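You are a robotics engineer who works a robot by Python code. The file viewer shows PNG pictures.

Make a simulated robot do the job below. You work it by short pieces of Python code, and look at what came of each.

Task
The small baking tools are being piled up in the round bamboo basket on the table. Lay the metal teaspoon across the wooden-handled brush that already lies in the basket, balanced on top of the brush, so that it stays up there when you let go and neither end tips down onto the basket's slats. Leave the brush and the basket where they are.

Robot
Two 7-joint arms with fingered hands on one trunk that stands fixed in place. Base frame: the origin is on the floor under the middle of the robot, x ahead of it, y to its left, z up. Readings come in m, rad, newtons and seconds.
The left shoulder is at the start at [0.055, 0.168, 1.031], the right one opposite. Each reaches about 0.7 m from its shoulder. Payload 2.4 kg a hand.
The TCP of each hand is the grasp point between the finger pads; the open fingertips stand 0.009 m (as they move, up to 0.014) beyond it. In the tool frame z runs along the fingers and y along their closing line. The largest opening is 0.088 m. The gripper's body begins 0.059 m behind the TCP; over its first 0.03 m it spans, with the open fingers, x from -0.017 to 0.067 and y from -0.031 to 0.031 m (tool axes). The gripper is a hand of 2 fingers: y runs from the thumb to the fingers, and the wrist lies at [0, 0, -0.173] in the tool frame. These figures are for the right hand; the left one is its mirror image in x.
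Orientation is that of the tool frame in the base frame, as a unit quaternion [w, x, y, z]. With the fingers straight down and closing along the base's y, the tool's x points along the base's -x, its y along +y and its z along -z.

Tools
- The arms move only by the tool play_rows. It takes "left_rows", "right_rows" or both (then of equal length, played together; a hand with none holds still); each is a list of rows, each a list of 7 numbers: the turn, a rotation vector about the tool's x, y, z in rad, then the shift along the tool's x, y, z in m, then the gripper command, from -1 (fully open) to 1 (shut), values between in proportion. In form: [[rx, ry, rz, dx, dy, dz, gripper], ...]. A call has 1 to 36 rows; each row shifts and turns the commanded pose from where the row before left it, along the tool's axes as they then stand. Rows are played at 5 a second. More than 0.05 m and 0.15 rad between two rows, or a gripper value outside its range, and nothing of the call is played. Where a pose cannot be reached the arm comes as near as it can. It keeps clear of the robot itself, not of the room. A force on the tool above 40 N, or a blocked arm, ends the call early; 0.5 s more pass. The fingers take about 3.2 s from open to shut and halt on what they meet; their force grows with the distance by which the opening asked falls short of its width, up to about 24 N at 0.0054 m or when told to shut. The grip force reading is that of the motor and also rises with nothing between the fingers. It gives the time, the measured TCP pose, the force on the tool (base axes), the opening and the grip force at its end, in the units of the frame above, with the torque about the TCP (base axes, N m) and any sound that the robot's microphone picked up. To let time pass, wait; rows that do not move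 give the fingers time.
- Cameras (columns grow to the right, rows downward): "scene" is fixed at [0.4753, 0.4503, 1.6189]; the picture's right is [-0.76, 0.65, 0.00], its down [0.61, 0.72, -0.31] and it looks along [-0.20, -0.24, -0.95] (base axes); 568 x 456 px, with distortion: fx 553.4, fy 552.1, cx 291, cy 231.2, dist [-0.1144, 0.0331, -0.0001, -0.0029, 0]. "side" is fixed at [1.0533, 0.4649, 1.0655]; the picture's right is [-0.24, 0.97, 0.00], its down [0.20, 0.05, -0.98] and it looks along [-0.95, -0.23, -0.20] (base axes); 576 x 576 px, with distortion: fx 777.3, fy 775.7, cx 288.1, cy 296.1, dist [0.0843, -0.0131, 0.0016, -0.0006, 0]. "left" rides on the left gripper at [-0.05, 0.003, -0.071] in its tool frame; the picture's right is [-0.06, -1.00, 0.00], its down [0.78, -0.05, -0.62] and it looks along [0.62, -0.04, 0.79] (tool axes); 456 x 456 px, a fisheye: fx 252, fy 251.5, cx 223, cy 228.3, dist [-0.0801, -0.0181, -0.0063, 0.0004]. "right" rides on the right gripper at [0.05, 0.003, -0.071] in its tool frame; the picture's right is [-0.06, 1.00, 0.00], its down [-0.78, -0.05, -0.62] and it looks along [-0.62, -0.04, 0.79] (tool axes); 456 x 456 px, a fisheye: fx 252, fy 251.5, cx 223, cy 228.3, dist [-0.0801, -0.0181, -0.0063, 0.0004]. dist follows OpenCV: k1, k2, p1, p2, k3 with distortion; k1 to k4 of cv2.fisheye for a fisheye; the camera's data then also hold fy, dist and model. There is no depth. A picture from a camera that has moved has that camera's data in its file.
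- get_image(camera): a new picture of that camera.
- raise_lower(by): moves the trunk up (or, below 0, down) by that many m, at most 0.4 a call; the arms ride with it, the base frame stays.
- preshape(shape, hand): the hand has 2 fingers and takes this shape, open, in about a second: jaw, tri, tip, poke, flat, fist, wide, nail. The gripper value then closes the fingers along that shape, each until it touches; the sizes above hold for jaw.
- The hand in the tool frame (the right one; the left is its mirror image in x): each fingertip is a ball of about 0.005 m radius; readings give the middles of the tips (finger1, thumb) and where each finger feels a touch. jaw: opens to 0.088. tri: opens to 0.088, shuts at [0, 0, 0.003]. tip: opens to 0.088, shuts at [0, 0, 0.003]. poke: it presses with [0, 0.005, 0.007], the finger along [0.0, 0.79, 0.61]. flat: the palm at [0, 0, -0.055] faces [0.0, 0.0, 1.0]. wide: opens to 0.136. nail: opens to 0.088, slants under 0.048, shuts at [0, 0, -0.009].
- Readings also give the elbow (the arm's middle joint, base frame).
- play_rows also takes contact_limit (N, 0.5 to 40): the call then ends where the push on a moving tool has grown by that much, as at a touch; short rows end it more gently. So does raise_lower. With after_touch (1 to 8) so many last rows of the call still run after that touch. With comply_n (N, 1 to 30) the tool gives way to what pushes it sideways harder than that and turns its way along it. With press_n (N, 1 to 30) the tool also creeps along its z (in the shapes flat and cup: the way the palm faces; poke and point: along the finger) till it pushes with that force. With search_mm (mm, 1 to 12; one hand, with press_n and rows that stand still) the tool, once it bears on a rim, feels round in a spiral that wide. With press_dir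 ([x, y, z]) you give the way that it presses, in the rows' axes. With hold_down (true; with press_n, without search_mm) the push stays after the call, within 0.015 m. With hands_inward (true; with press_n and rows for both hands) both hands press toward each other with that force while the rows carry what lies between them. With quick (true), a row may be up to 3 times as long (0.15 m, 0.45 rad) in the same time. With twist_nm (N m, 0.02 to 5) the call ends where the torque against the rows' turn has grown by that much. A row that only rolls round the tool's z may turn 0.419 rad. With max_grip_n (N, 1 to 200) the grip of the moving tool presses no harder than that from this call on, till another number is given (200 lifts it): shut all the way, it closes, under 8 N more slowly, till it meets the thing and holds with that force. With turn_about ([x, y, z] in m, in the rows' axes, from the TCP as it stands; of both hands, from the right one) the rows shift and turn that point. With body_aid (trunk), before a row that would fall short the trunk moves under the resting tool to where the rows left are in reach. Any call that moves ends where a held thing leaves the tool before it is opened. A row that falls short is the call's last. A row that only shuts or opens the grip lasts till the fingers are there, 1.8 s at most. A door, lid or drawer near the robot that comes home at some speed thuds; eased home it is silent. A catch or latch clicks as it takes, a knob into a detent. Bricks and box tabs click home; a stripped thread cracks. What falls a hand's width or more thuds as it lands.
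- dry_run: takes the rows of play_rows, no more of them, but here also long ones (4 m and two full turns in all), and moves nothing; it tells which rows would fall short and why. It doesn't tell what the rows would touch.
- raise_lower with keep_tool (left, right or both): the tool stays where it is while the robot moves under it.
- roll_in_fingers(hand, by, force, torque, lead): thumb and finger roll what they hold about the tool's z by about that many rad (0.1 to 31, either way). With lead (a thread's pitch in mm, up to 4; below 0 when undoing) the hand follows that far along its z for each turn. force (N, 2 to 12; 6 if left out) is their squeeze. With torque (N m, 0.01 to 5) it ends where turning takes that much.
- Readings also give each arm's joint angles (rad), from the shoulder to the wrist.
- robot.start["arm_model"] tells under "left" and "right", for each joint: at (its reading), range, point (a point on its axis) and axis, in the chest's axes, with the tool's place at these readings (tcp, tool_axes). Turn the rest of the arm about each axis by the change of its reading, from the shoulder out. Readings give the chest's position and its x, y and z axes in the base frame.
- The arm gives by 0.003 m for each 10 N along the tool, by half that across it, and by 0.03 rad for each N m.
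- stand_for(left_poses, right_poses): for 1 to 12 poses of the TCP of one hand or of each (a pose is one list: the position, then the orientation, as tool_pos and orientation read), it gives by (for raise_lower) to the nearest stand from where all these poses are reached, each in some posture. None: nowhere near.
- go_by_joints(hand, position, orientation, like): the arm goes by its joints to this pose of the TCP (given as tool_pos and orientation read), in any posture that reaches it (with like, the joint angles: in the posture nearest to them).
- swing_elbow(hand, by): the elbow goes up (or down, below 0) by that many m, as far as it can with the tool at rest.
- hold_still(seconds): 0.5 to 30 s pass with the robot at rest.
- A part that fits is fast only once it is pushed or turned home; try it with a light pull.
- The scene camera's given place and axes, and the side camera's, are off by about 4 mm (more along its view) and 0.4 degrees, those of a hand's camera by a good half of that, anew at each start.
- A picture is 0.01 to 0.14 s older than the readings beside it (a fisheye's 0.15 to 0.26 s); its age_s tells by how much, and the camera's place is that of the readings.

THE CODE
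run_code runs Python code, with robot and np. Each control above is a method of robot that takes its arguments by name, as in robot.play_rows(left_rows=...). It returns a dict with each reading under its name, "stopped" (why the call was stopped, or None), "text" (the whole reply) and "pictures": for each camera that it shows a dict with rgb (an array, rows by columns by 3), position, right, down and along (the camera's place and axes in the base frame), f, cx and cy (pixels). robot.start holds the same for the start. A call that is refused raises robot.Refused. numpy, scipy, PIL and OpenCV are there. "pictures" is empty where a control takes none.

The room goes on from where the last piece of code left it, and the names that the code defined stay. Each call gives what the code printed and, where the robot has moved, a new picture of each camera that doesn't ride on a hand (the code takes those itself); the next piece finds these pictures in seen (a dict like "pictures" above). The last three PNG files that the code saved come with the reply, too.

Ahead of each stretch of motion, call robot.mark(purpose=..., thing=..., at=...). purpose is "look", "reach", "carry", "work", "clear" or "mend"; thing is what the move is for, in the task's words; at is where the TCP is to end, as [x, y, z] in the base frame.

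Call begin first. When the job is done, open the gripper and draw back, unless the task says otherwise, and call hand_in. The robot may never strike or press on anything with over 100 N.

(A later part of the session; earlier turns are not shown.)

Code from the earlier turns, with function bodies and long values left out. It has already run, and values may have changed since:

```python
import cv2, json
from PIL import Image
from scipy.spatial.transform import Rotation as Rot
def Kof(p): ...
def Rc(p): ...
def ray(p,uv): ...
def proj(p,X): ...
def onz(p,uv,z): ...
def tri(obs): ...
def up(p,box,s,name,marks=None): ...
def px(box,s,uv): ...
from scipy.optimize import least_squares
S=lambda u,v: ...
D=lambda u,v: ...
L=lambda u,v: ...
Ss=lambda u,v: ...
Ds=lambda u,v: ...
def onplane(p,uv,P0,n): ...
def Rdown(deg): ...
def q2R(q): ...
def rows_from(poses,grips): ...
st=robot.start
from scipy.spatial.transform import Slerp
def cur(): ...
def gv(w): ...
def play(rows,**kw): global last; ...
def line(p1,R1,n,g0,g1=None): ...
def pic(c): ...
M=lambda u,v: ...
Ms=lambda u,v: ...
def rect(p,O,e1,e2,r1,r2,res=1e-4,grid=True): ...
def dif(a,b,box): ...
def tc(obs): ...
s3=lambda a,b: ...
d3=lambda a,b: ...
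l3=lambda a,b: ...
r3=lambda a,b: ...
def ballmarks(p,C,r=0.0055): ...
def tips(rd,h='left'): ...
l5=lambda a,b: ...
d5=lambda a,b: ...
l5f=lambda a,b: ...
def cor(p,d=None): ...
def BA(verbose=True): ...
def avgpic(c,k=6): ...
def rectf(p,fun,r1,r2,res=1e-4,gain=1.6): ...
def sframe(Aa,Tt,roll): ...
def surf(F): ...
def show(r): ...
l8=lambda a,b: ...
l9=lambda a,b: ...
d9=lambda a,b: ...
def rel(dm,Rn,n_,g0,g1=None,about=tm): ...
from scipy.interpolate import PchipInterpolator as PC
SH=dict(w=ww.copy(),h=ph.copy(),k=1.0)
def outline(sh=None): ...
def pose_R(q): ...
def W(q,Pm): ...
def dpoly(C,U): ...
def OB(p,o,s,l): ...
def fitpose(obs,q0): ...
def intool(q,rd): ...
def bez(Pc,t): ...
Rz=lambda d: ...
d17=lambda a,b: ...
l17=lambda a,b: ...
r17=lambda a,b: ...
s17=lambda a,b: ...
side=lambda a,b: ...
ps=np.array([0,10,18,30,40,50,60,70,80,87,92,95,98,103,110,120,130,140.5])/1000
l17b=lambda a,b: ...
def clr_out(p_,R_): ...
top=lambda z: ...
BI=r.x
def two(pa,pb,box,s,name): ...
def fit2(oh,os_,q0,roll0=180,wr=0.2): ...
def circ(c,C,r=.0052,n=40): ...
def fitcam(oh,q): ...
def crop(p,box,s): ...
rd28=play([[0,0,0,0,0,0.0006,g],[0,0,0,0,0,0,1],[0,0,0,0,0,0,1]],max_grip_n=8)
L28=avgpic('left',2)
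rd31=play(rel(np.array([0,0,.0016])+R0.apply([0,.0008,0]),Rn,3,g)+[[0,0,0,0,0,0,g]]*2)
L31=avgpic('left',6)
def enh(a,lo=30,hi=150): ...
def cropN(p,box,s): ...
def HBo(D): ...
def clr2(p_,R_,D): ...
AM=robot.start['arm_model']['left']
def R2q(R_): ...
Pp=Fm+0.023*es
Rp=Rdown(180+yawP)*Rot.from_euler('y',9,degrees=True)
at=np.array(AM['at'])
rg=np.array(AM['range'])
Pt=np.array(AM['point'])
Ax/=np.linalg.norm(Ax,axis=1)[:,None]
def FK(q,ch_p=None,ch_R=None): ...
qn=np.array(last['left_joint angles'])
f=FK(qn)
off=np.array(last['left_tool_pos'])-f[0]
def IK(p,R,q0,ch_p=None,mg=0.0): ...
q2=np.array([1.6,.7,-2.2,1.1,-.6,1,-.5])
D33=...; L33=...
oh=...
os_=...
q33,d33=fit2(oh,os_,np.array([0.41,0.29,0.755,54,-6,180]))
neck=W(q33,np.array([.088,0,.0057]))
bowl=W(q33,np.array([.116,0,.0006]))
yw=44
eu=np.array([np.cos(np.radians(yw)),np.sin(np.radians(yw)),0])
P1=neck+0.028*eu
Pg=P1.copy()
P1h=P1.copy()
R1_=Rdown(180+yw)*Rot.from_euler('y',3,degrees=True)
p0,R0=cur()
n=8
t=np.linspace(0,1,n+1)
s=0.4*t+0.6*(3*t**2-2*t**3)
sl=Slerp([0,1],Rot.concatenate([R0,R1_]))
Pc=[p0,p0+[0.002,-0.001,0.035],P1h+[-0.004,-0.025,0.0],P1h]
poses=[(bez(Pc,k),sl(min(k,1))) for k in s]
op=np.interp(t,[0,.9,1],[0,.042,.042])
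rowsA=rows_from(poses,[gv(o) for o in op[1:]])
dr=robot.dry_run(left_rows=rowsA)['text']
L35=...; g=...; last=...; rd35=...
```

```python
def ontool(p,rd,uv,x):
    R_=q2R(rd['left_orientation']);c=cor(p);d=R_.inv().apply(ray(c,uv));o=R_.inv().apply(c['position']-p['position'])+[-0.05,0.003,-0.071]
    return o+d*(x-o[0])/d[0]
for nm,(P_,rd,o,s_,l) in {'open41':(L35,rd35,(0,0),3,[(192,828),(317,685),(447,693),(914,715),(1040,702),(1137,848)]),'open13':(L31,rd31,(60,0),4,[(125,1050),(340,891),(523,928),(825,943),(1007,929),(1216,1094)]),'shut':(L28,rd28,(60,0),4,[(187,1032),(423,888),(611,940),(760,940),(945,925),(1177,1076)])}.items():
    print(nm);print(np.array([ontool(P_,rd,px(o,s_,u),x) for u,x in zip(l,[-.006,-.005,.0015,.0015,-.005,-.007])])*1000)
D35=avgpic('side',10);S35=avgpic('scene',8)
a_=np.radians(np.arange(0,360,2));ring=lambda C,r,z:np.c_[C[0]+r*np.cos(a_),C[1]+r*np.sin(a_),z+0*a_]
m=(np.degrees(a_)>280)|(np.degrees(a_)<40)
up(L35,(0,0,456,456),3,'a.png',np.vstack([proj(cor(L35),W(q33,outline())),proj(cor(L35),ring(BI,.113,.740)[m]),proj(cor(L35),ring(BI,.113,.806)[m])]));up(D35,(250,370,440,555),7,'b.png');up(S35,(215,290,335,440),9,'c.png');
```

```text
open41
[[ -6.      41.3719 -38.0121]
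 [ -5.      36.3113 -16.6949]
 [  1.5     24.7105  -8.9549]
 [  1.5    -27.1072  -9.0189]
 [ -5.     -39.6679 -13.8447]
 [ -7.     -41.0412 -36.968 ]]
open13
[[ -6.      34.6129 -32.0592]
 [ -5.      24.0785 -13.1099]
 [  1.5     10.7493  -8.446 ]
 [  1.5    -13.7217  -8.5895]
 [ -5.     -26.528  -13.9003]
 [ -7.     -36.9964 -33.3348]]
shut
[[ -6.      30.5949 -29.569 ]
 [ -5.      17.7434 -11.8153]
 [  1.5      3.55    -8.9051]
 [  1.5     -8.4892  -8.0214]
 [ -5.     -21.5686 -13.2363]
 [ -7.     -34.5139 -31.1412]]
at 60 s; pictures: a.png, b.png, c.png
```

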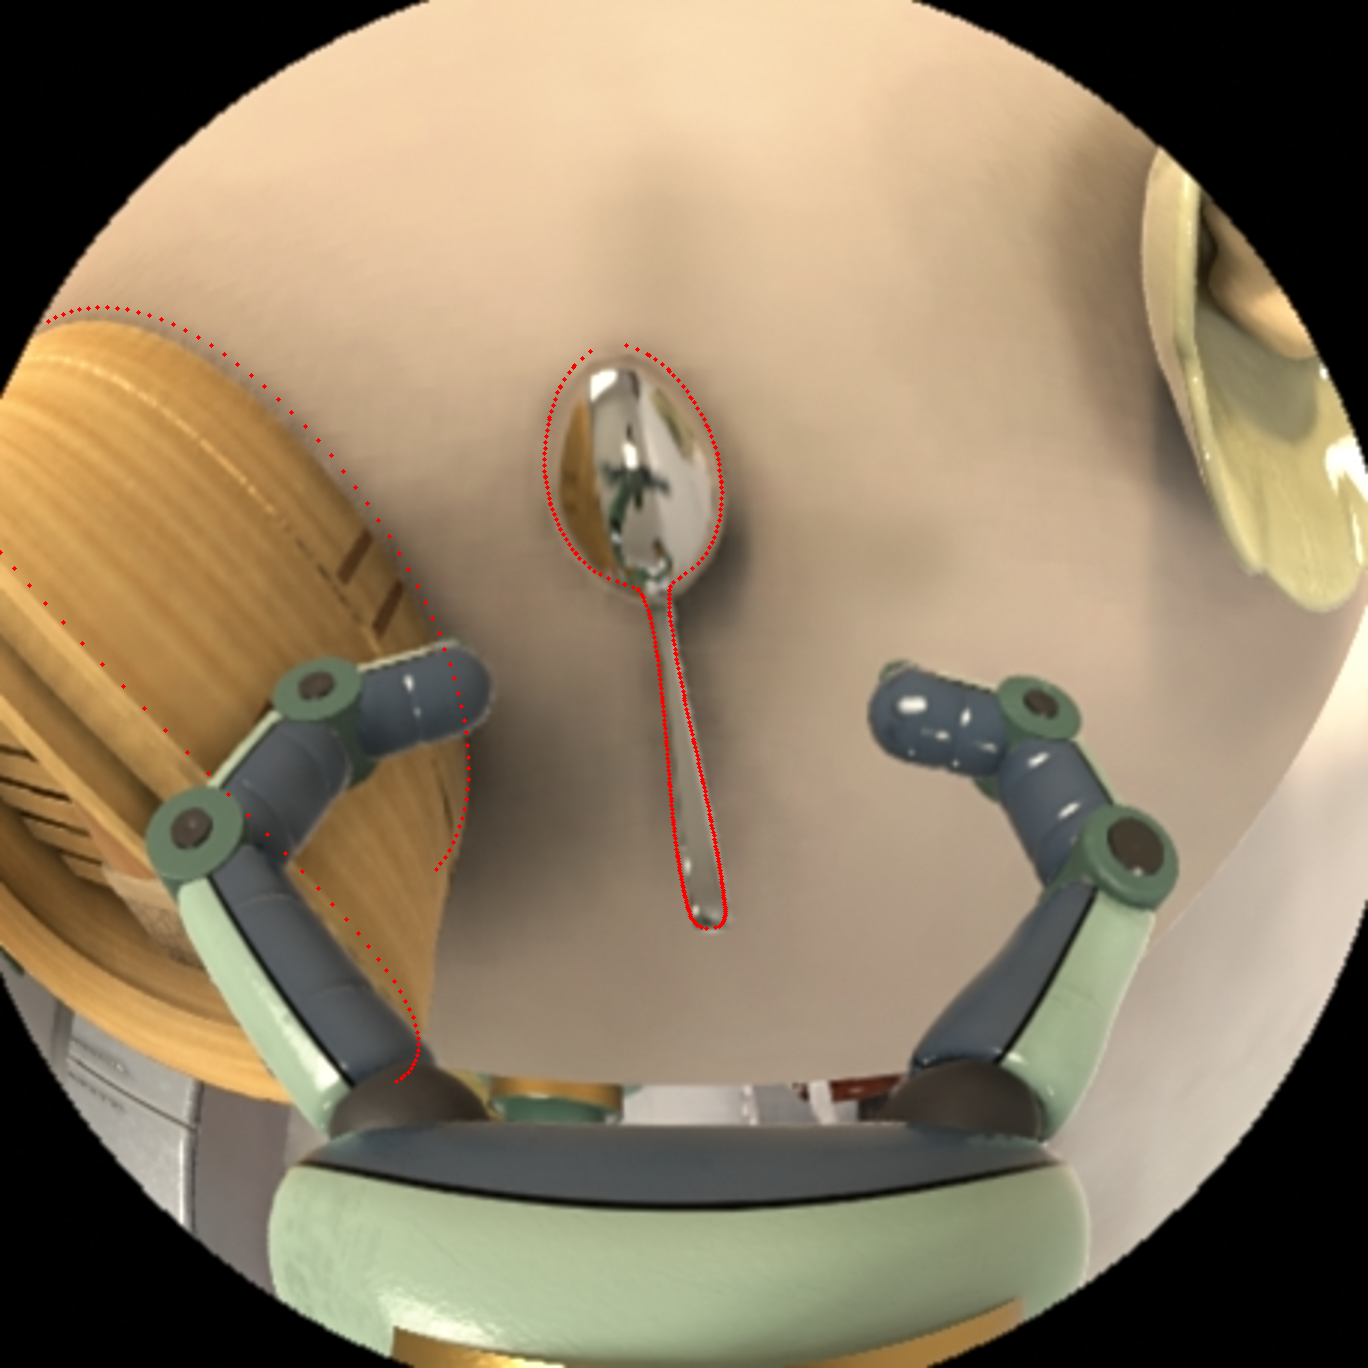

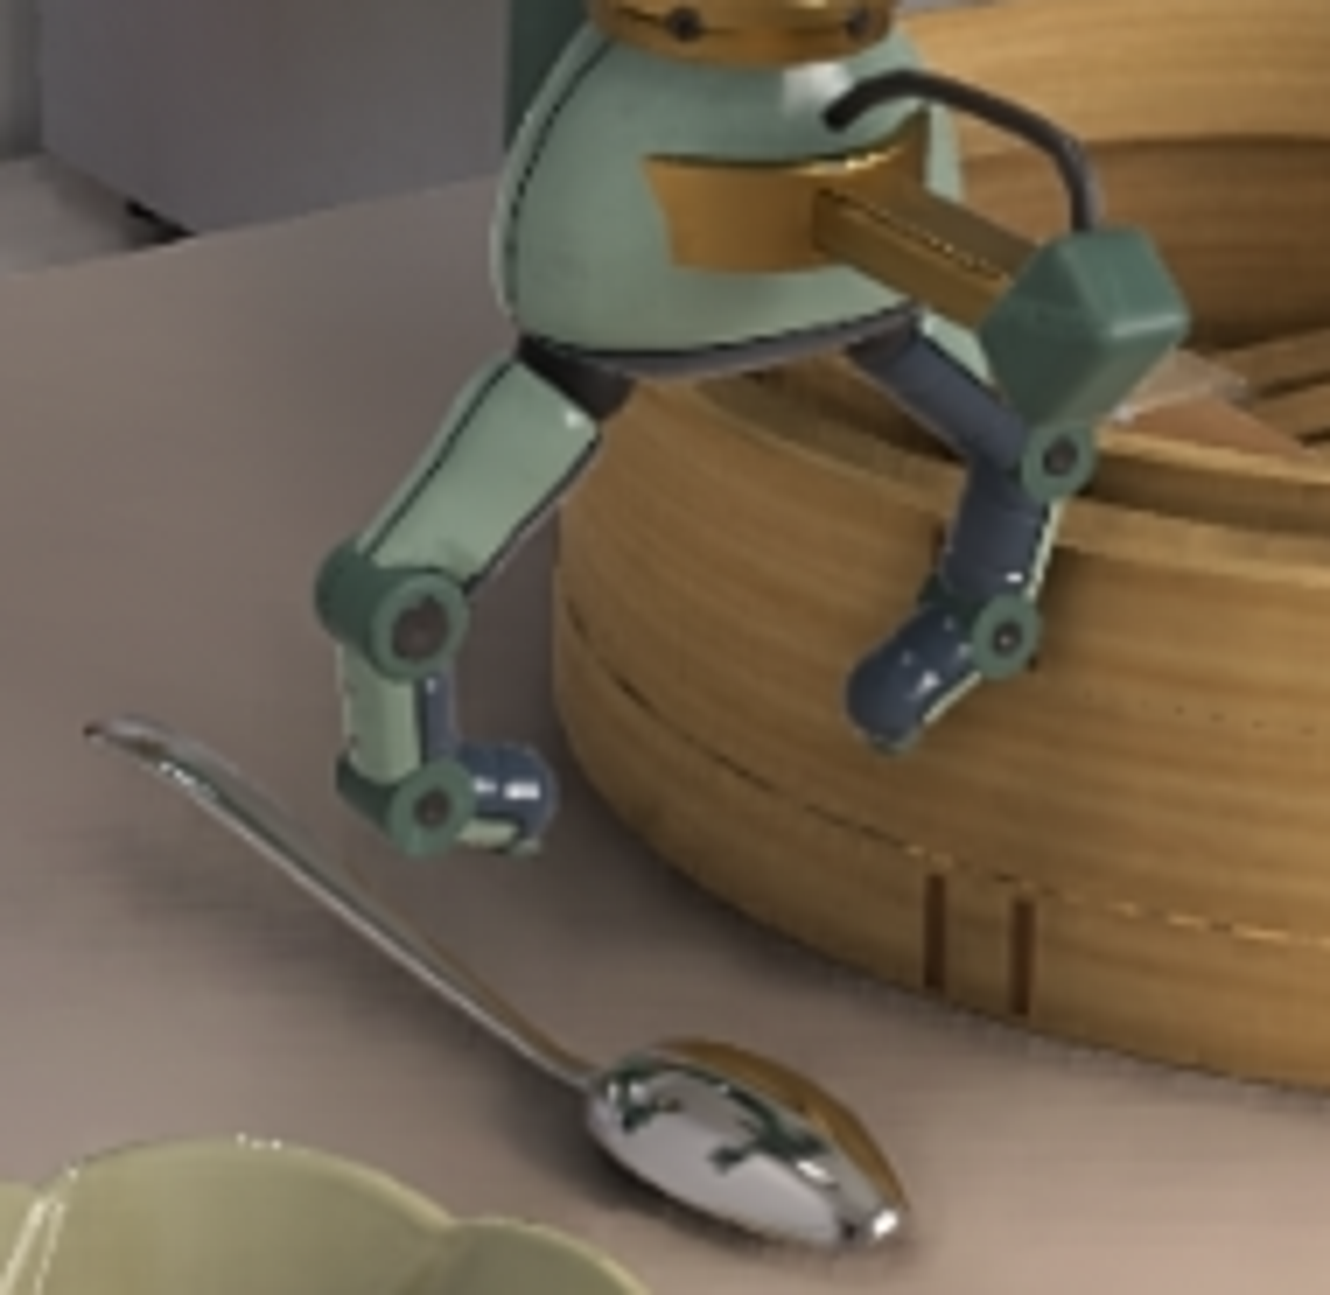

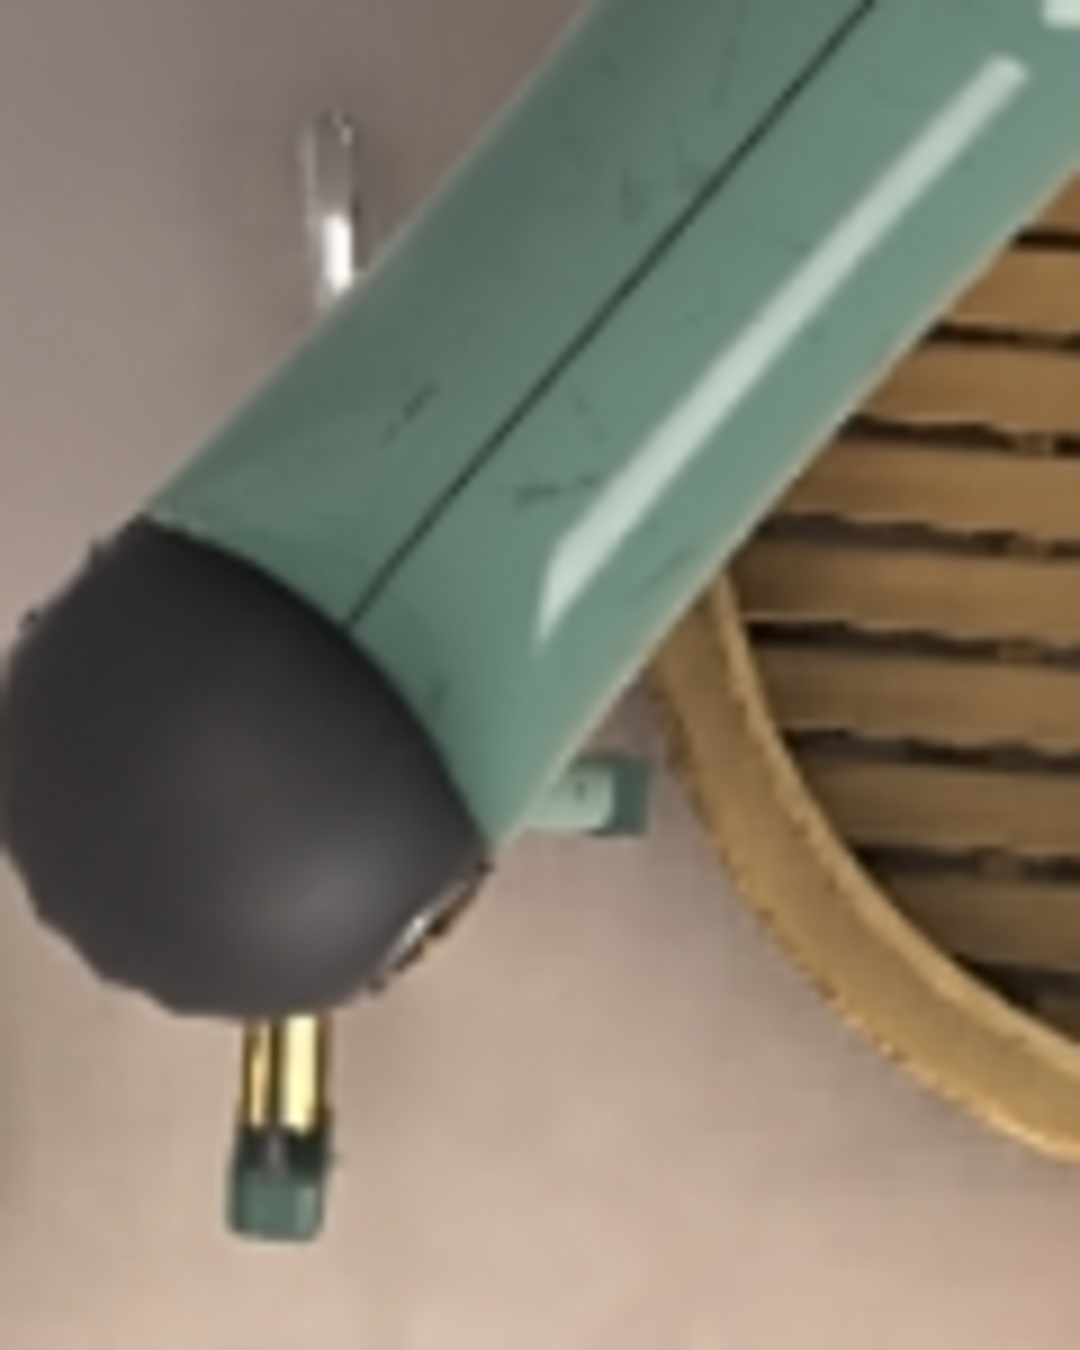

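```python
last=robot.raise_lower(by=-0.025);show(last)
p0,R0=cur();print(R0.inv().apply(bowl-p0))
tg=np.array([Pg[0],Pg[1],0.741])
rows=line(tg,R1_,4,g)+[[0,0,0,0,0,0,g]]*2;dr=robot.dry_run(left_rows=rows+[[0,0,0,0,0,.008,g]])['text'];print(dr)
if dr.startswith('every row'):
    rd36=play(rows,contact_limit=3)
    L36=avgpic('left',6);D36=avgpic('side',10)
    up(L36,(40,110,420,400),4,'a.png');up(D36,(280,470,430,565),11,'c.png');
```

```text
time_s: 60.6
left_tool_pos: [0.4828, 0.3752, 0.761]
left_orientation: [-0.024, -0.375, 0.927, -0.011]
left_contact_force: [-0.5, -0.4, -0.6]
left_torque: [0.0, 0.03, -0.01]
left_gripper_width: 0.0408
left_grip_force: 0.0
left_fingertips: [[0.0, 0.0263, -0.009], [0.0001, -0.027, -0.0091]]
left_joint angles: [-0.909, 2.433, 0.291, 1.101, -0.653, 1.059, -0.937]
[-0.0001  0.0058  0.0179]
every row is in reach
left fingertips at the last pose, as now bent (base frame): [[0.464, 0.393, 0.741], [0.501, 0.355, 0.741]]
time_s: 62.0
left_tool_pos: [0.4817, 0.3754, 0.7423]
left_orientation: [-0.025, -0.375, 0.927, -0.011]
left_contact_force: [-1.0, -0.3, 0.3]
left_mean force: [0.49, -0.15, -0.06]
left_torque: [0.02, 0.02, -0.04]
left_gripper_width: 0.0408
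left_grip_force: 0.1
left_fingertips: [[0.0, 0.0263, -0.009], [0.0001, -0.027, -0.0091]]
left_joint angles: [-0.96, 2.435, 0.302, 1.093, -0.648, 1.021, -0.942]
left joints allow a turn about the tool's z of: [2.094, -4.014]
at 62 s; pictures: scene, side, a.png, c.png
```

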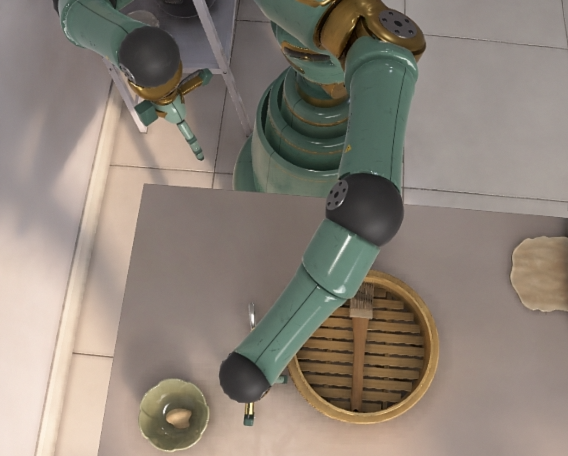

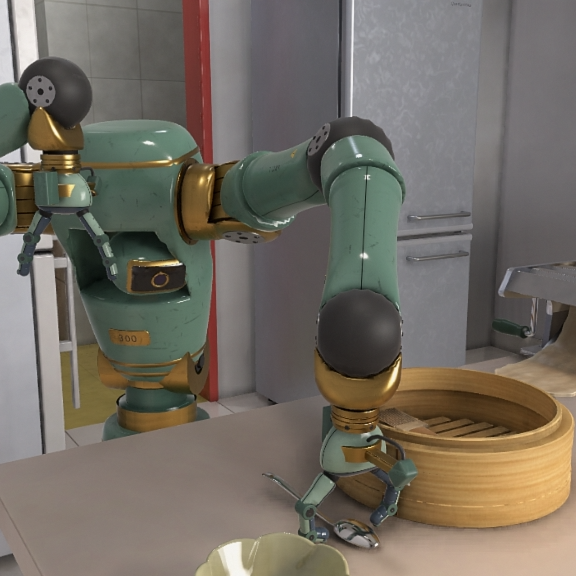

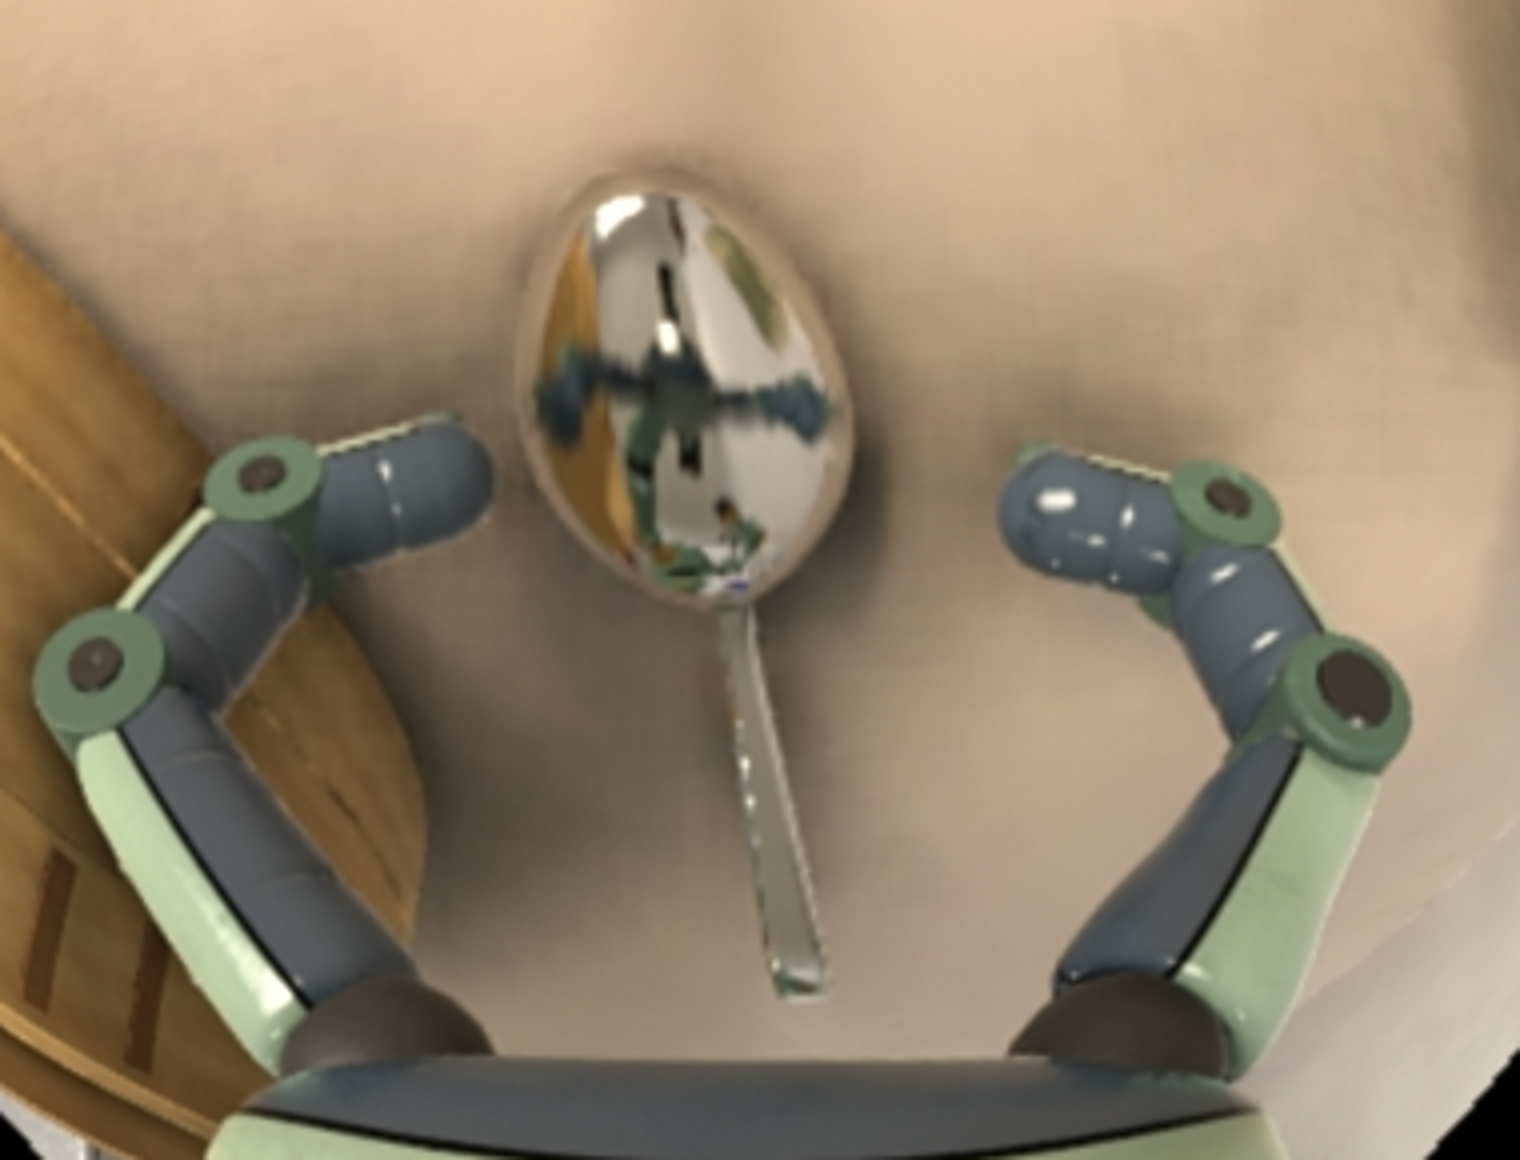

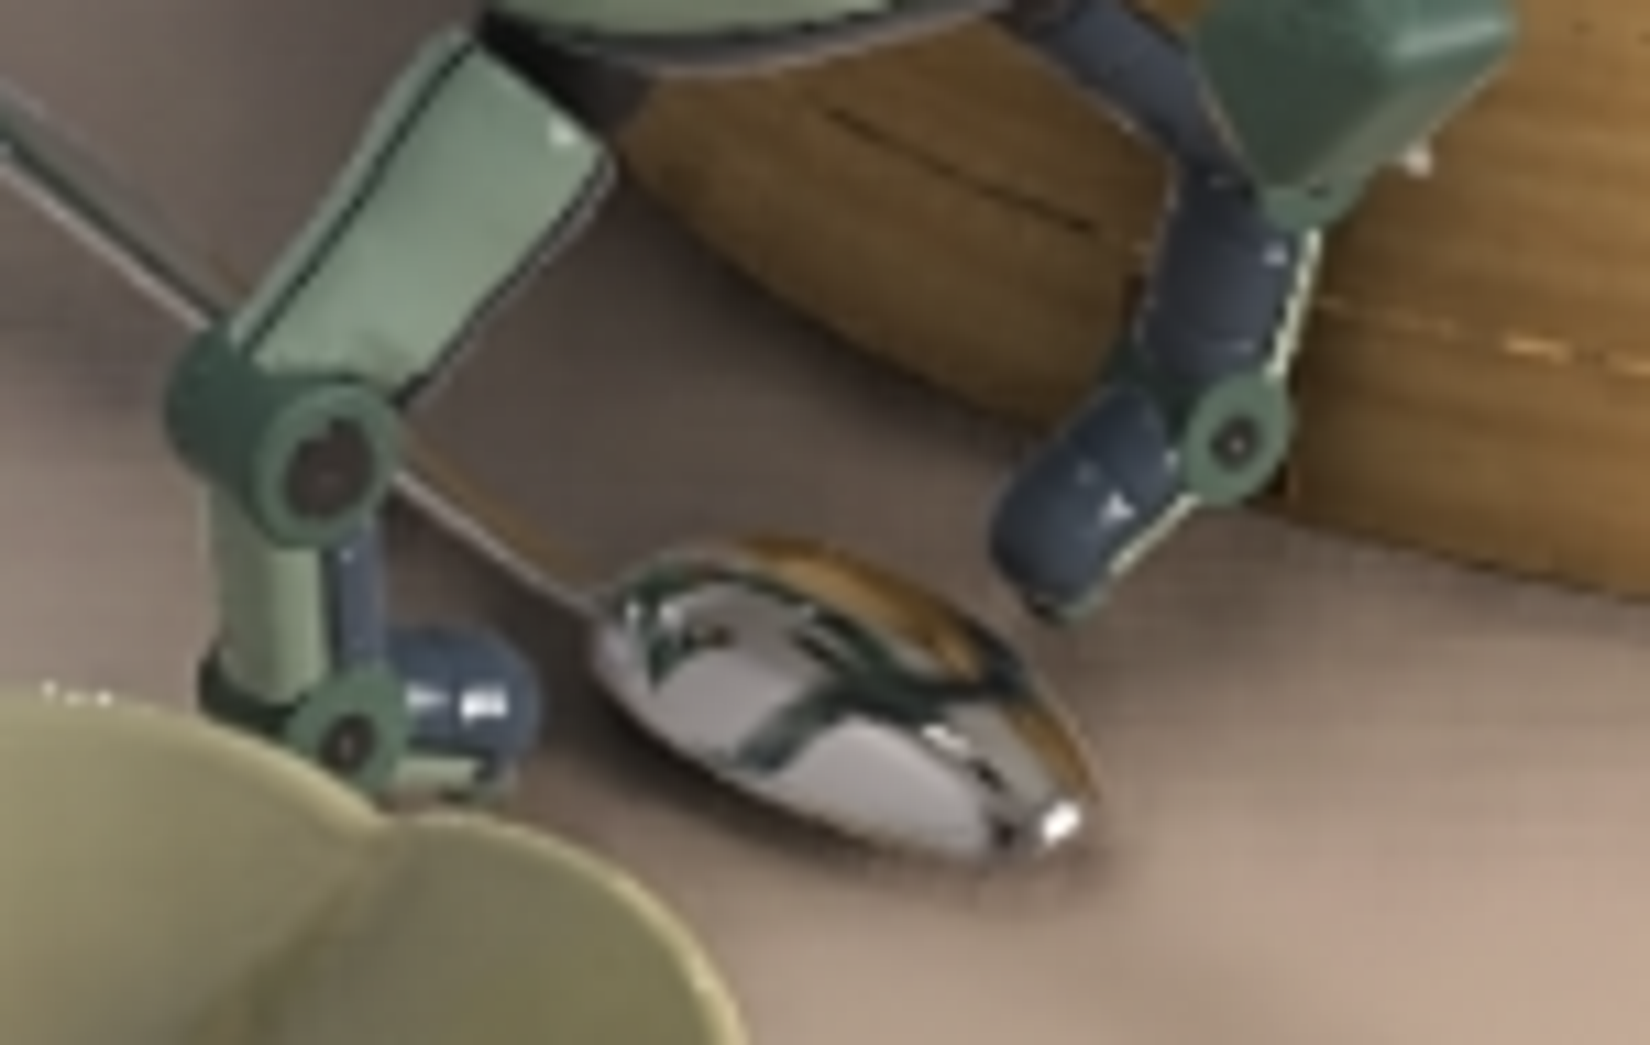

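```python
oh=OB(L36,(40,110),4,[(650,172),(580,195),(535,270),(517,370),(532,470),(580,550),(650,598),(716,625),(730,720),(750,850),(775,995),(828,992),(805,850),(772,700),(757,612),(810,565),(848,490),(853,400),(825,305),(770,222),(710,182),(800,1003)])
c36=fitcam(oh,q33)
Fb=tri([(c36,px((40,110),4,(434,484))),(cor(D36),px((280,470),11,(1062,533)))]);Tb=tri([(c36,px((40,110),4,(1059,513))),(cor(D36),px((280,470),11,(468,700)))]);print(Fb,Tb)
for B in (Tb[0],Fb[0],(Tb[0]+Fb[0])/2): print(pose_R(q33).inv().apply(B-q33[:3]))
up(L36,(40,110,420,400),4,'a.png',proj(c36,W(q33,outline())));
# plan view of the bowl in its own rim plane
S_,Y_=np.meshgrid(np.linspace(.08,.15,1120),np.linspace(-.02,.02,640));U=proj(c36,W(q33,np.c_[S_.ravel(),Y_.ravel(),PC(ps,SH['h'])(np.minimum(S_.ravel(),.1405))])).reshape(640,1120,2).astype(np.float32)
im=cv2.remap(L36['rgb'],U[...,0],U[...,1],cv2.INTER_CUBIC)
for s in range(80,151,5): x=int((s-80)*16);cv2.line(im,(x,0),(x,30),(255,0,0),1);cv2.putText(im,str(s),(x+2,44),0,.5,(255,0,0),1)
Image.fromarray(im).save('n1.png')
```

```text
cam shift [-0.0007  0.0005 -0.0014] 1.01
(array([0.4647, 0.3943, 0.751 ]), [array([-0.5, -0.9]), array([-0.3, -0.2])]) (array([0.4998, 0.3562, 0.7507]), [array([0.3, 1.1]), array([0.3, 0.4])])
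[ 0.1088  0.0306 -0.0058]
[ 0.1204 -0.0198 -0.0081]
[ 0.1146  0.0054 -0.0069]
at 62 s; pictures: a.png, n1.png
```

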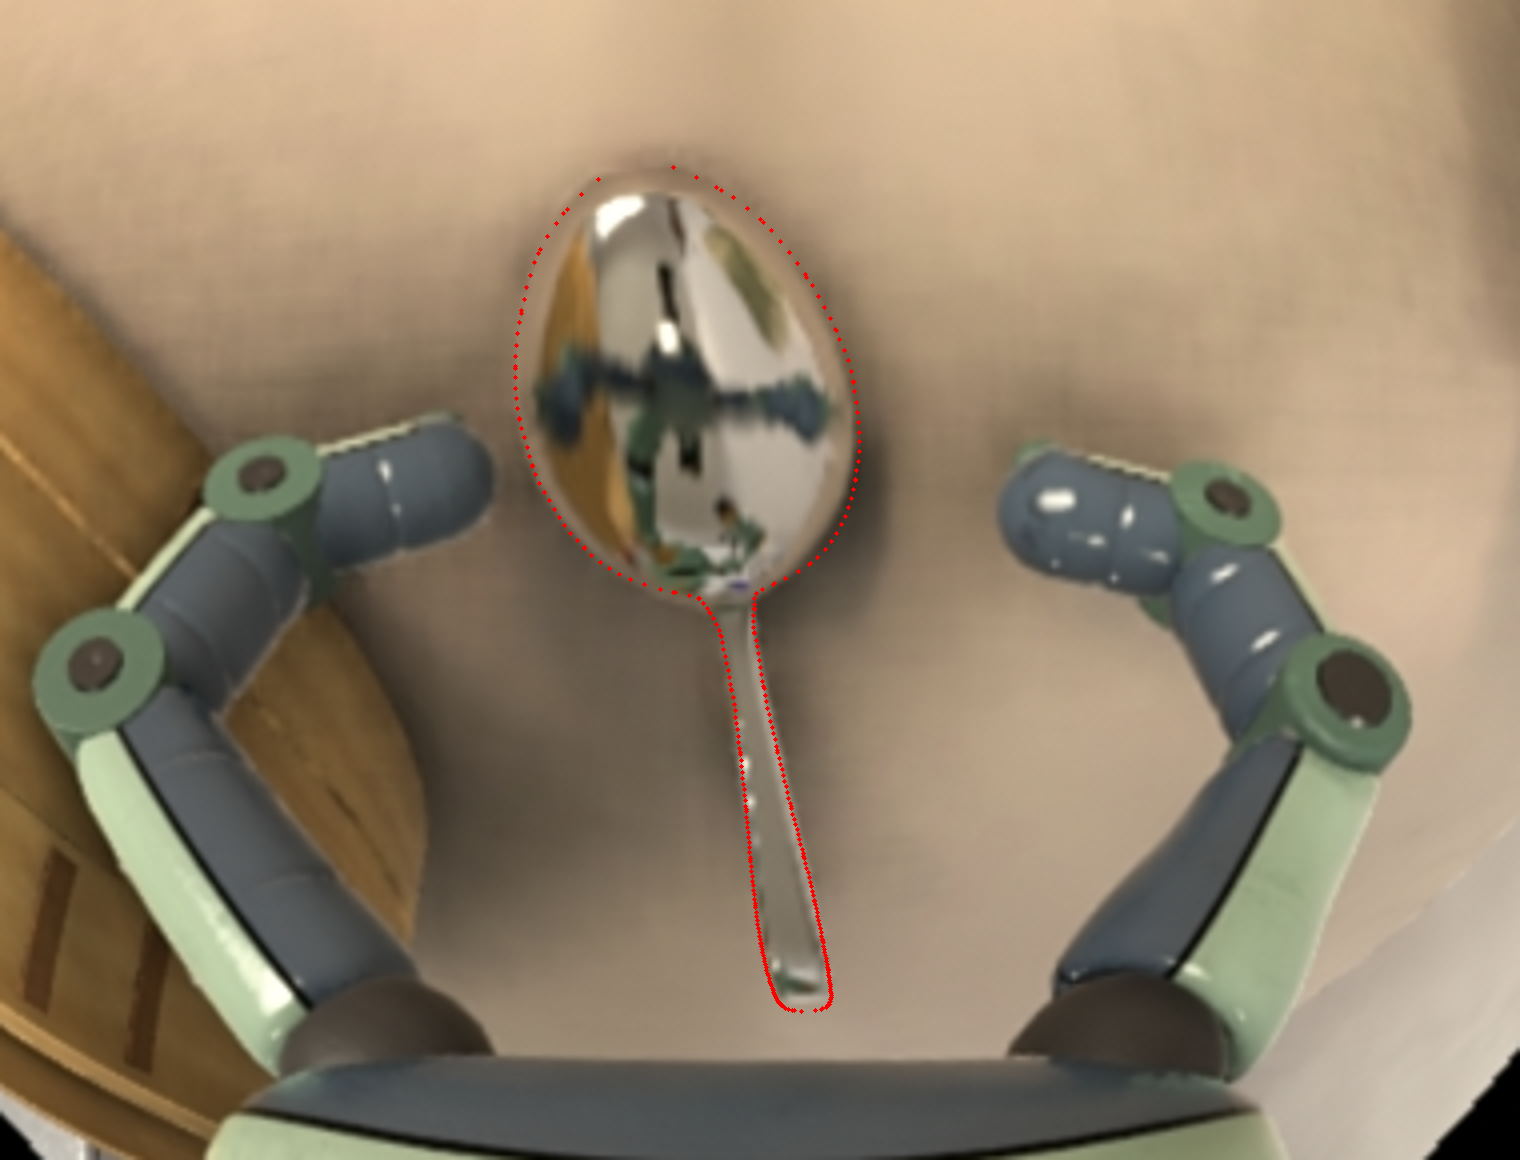

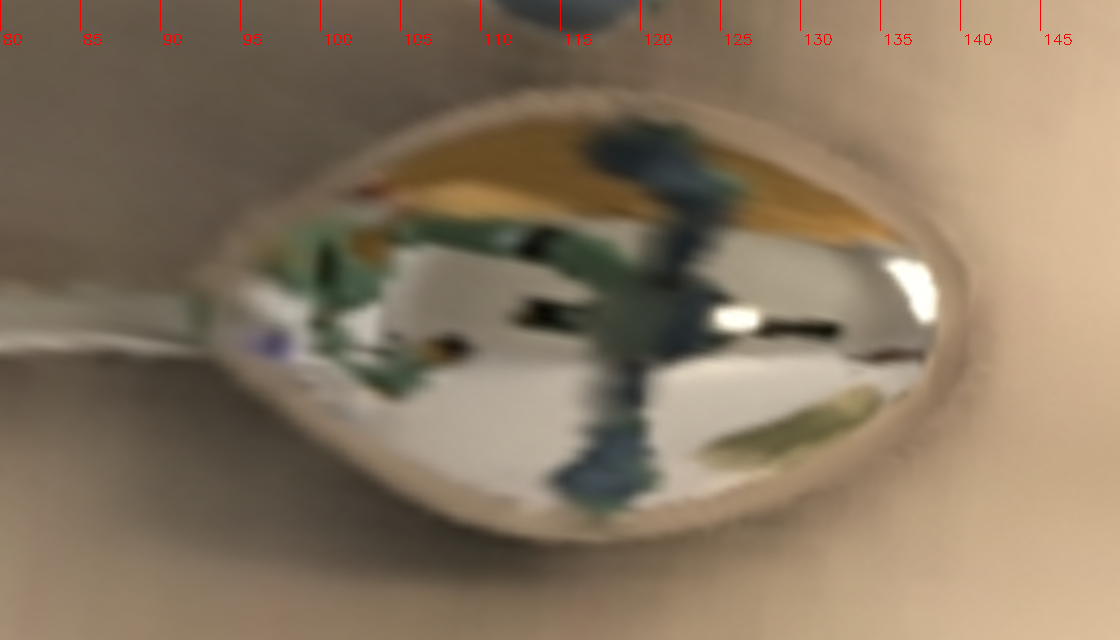

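```python
p0,R0=cur();Rn=Rz(1.5)*R0
robot.mark(purpose='reach',thing='metal teaspoon',at=[float(v) for v in p0-[0,0,.005]])
rd37=play(rel(np.array([0,0,-.004])+0.0008*eu,Rn,2,g)+[[0,0,0,0,0,0,g]]*3,press_n=3);print(last['text'][-400:])
g=gv(.027)
rd38=play([[0,0,0,0,0,0,gv(.036)],[0,0,0,0,0,0,g],[0,0,0,0,0,0,g]],max_grip_n=5)
L38=avgpic('left',6);D38=avgpic('side',10)
up(L38,(40,110,420,400),4,'a.png');up(D38,(280,470,430,565),11,'c.png');
```

```text
time_s: 63.5
left_tool_pos: [0.4821, 0.3759, 0.7368]
left_orientation: [-0.025, -0.386, 0.922, -0.011]
left_contact_force: [0.3, 0.7, 5.5]
left_mean force: [-0.82, 0.56, 4.03]
left_torque: [0.04, 0.04, 0.01]
left_gripper_width: 0.0421
left_grip_force: 0.0
left_fingertips: [[0.0003, 0.0268, -0.0087], [0.0005, -0.0265, -0.0084]]
left_touch: [[-0.0038, 0.0254, -0.0042], [-0.0027, -0.024, -0.004]]
left_joint angles: [-0.984, 2.44, 0.305, 1.075, -0.637, 1.016, -0.929]
left joints allow a turn about the tool's z of: [2.094, -4.014]
-0.0004, 0.0483, 0.0043], [-0.0002, -0.0503, 0.0034]]
right_joint angles: [1.78, 0.077, -1.126, 1.691, 1.658, -2.012, 0.068]
right_elbow: [0.3364, -0.1628, 0.9938]
left joints allow a turn about the tool's z of: [2.094, -4.014]
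trunk travel left (down, up): [-0.206, 0.643]
chest position: [0.0495, 0.0004, 0.9776]
chest axes: [[0.983, -0.0002, -0.1836], [0.0, 1.0, -0.0012], [0.1836, 0.0012, 0.983]]
time_s: 64.8
left_tool_pos: [0.4813, 0.3747, 0.7355]
left_orientation: [-0.025, -0.386, 0.922, -0.013]
left_contact_force: [0.3, 0.0, 1.9]
left_mean force: [0.01, 0.14, 2.0]
left_torque: [-0.03, -0.01, 0.01]
left_gripper_width: 0.0269
left_grip_force: 3.8
left_fingertips: [[0.0004, 0.017, -0.0099], [0.0002, -0.0176, -0.0098]]
left_touch: [[-0.0002, 0.0138, -0.0083], [0.0002, -0.0146, -0.008]]
left_joint angles: [-0.981, 2.436, 0.305, 1.08, -0.639, 1.012, -0.929]
left joints allow a turn about the tool's z of: [2.094, -4.014]
at 65 s; pictures: scene, side, a.png, c.png
```

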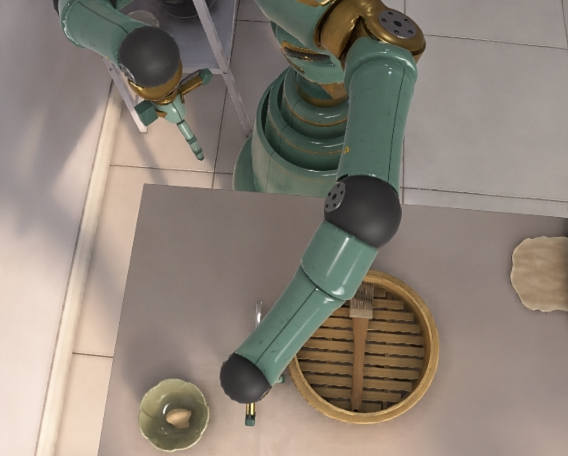

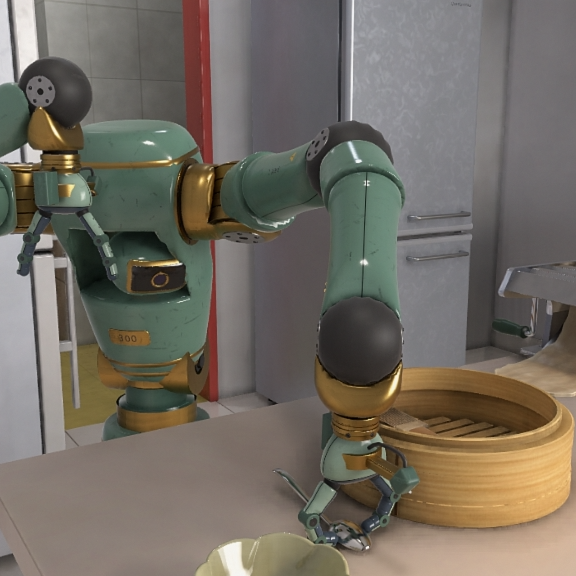

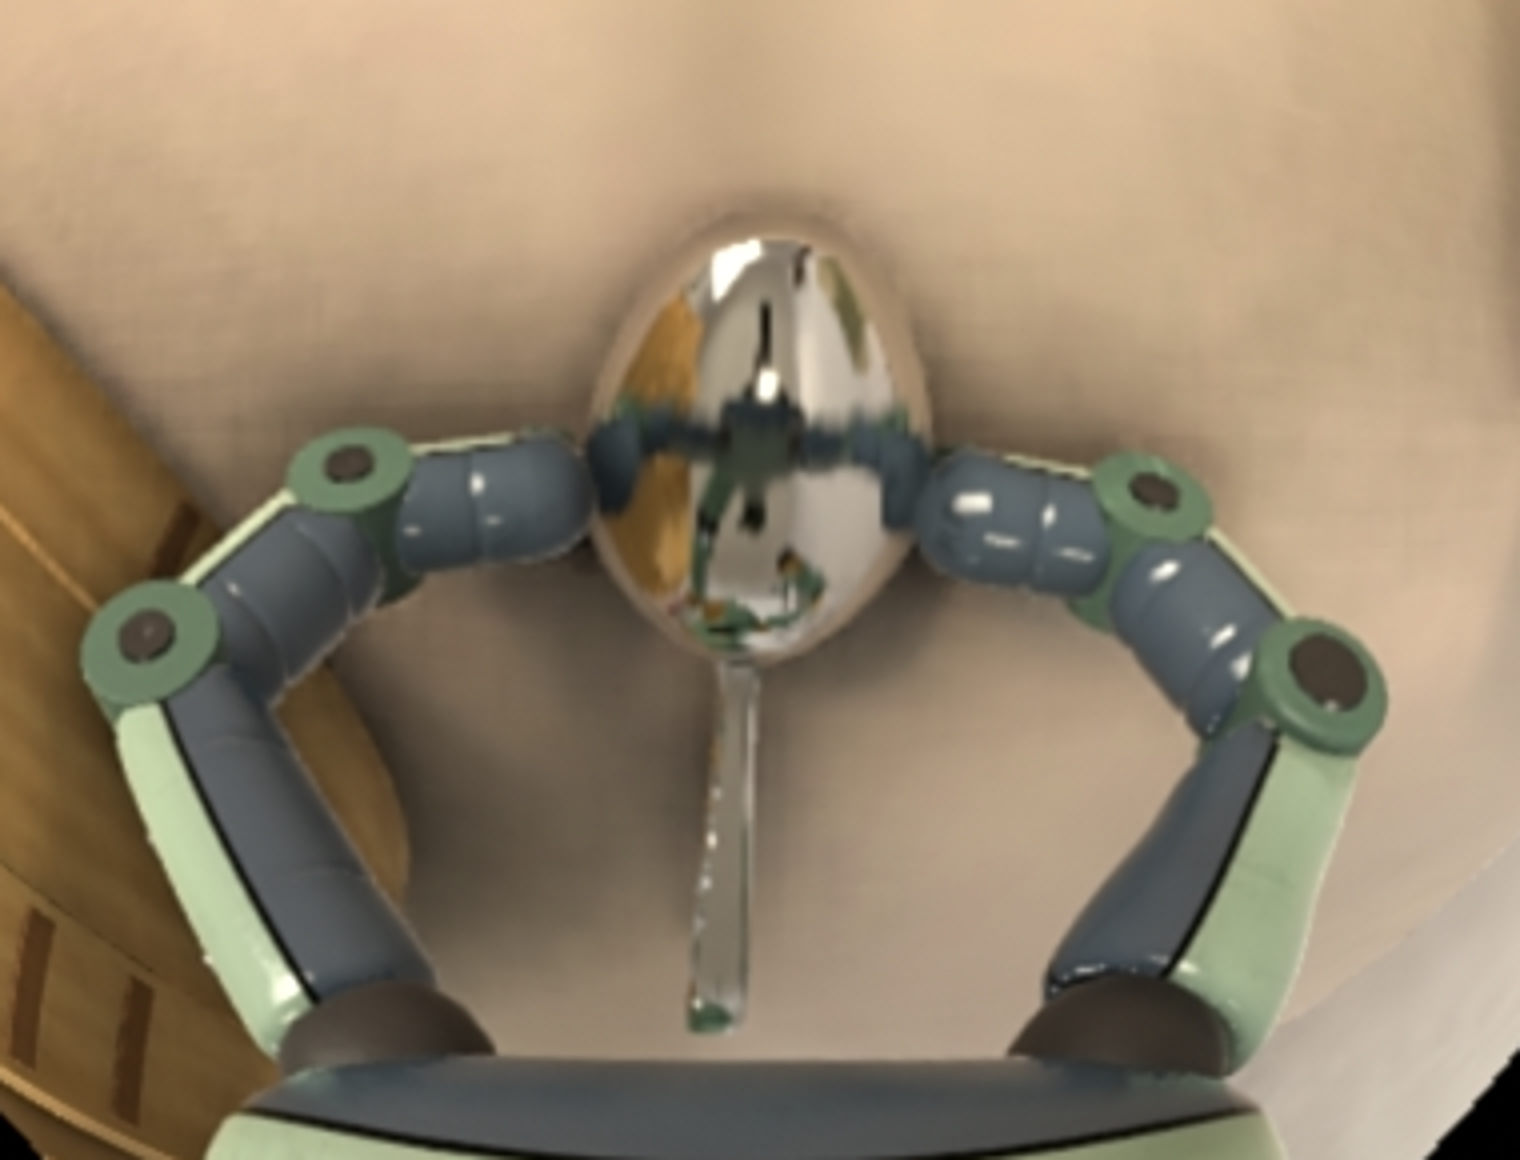

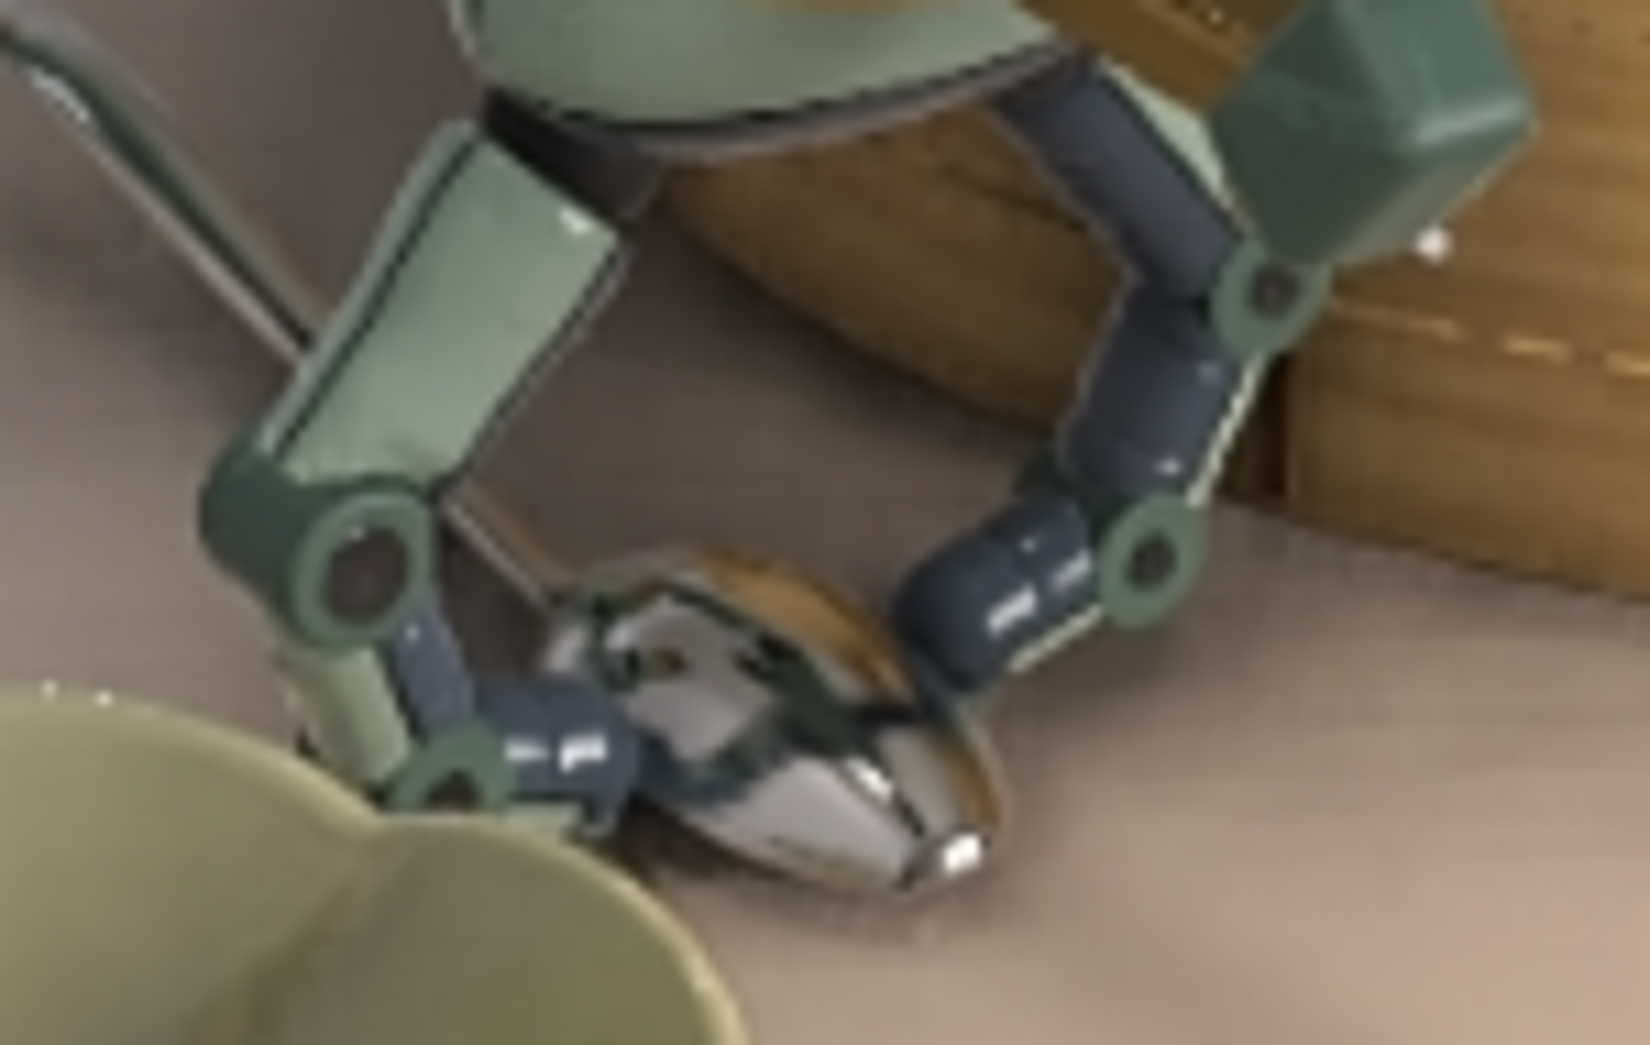

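```python
rd39=play([[0,0,0,0,0,0,1],[0,0,0,0,0,0,1]],max_grip_n=8)
L39=avgpic('left',4);D39=avgpic('side',6)
up(L39,(40,110,420,400),4,'a.png');up(D39,(260,460,430,565),10,'c.png');
```

```text
time_s: 65.7
left_tool_pos: [0.4803, 0.3756, 0.7358]
left_orientation: [-0.025, -0.386, 0.922, -0.013]
left_contact_force: [0.2, 0.9, 3.0]
left_mean force: [1.17, -0.12, 2.38]
left_torque: [-0.03, 0.02, -0.04]
left_gripper_width: 0.0248
left_grip_force: 4.9
left_fingertips: [[0.0004, 0.017, -0.0099], [0.0001, -0.0166, -0.0098]]
left_touch: [[-0.0001, 0.0139, -0.0075], [0.0001, -0.014, -0.0077]]
left_joint angles: [-0.981, 2.436, 0.305, 1.079, -0.639, 1.014, -0.93]
left joints allow a turn about the tool's z of: [2.094, -4.014]
at 66 s; pictures: scene, side, a.png, c.png
```

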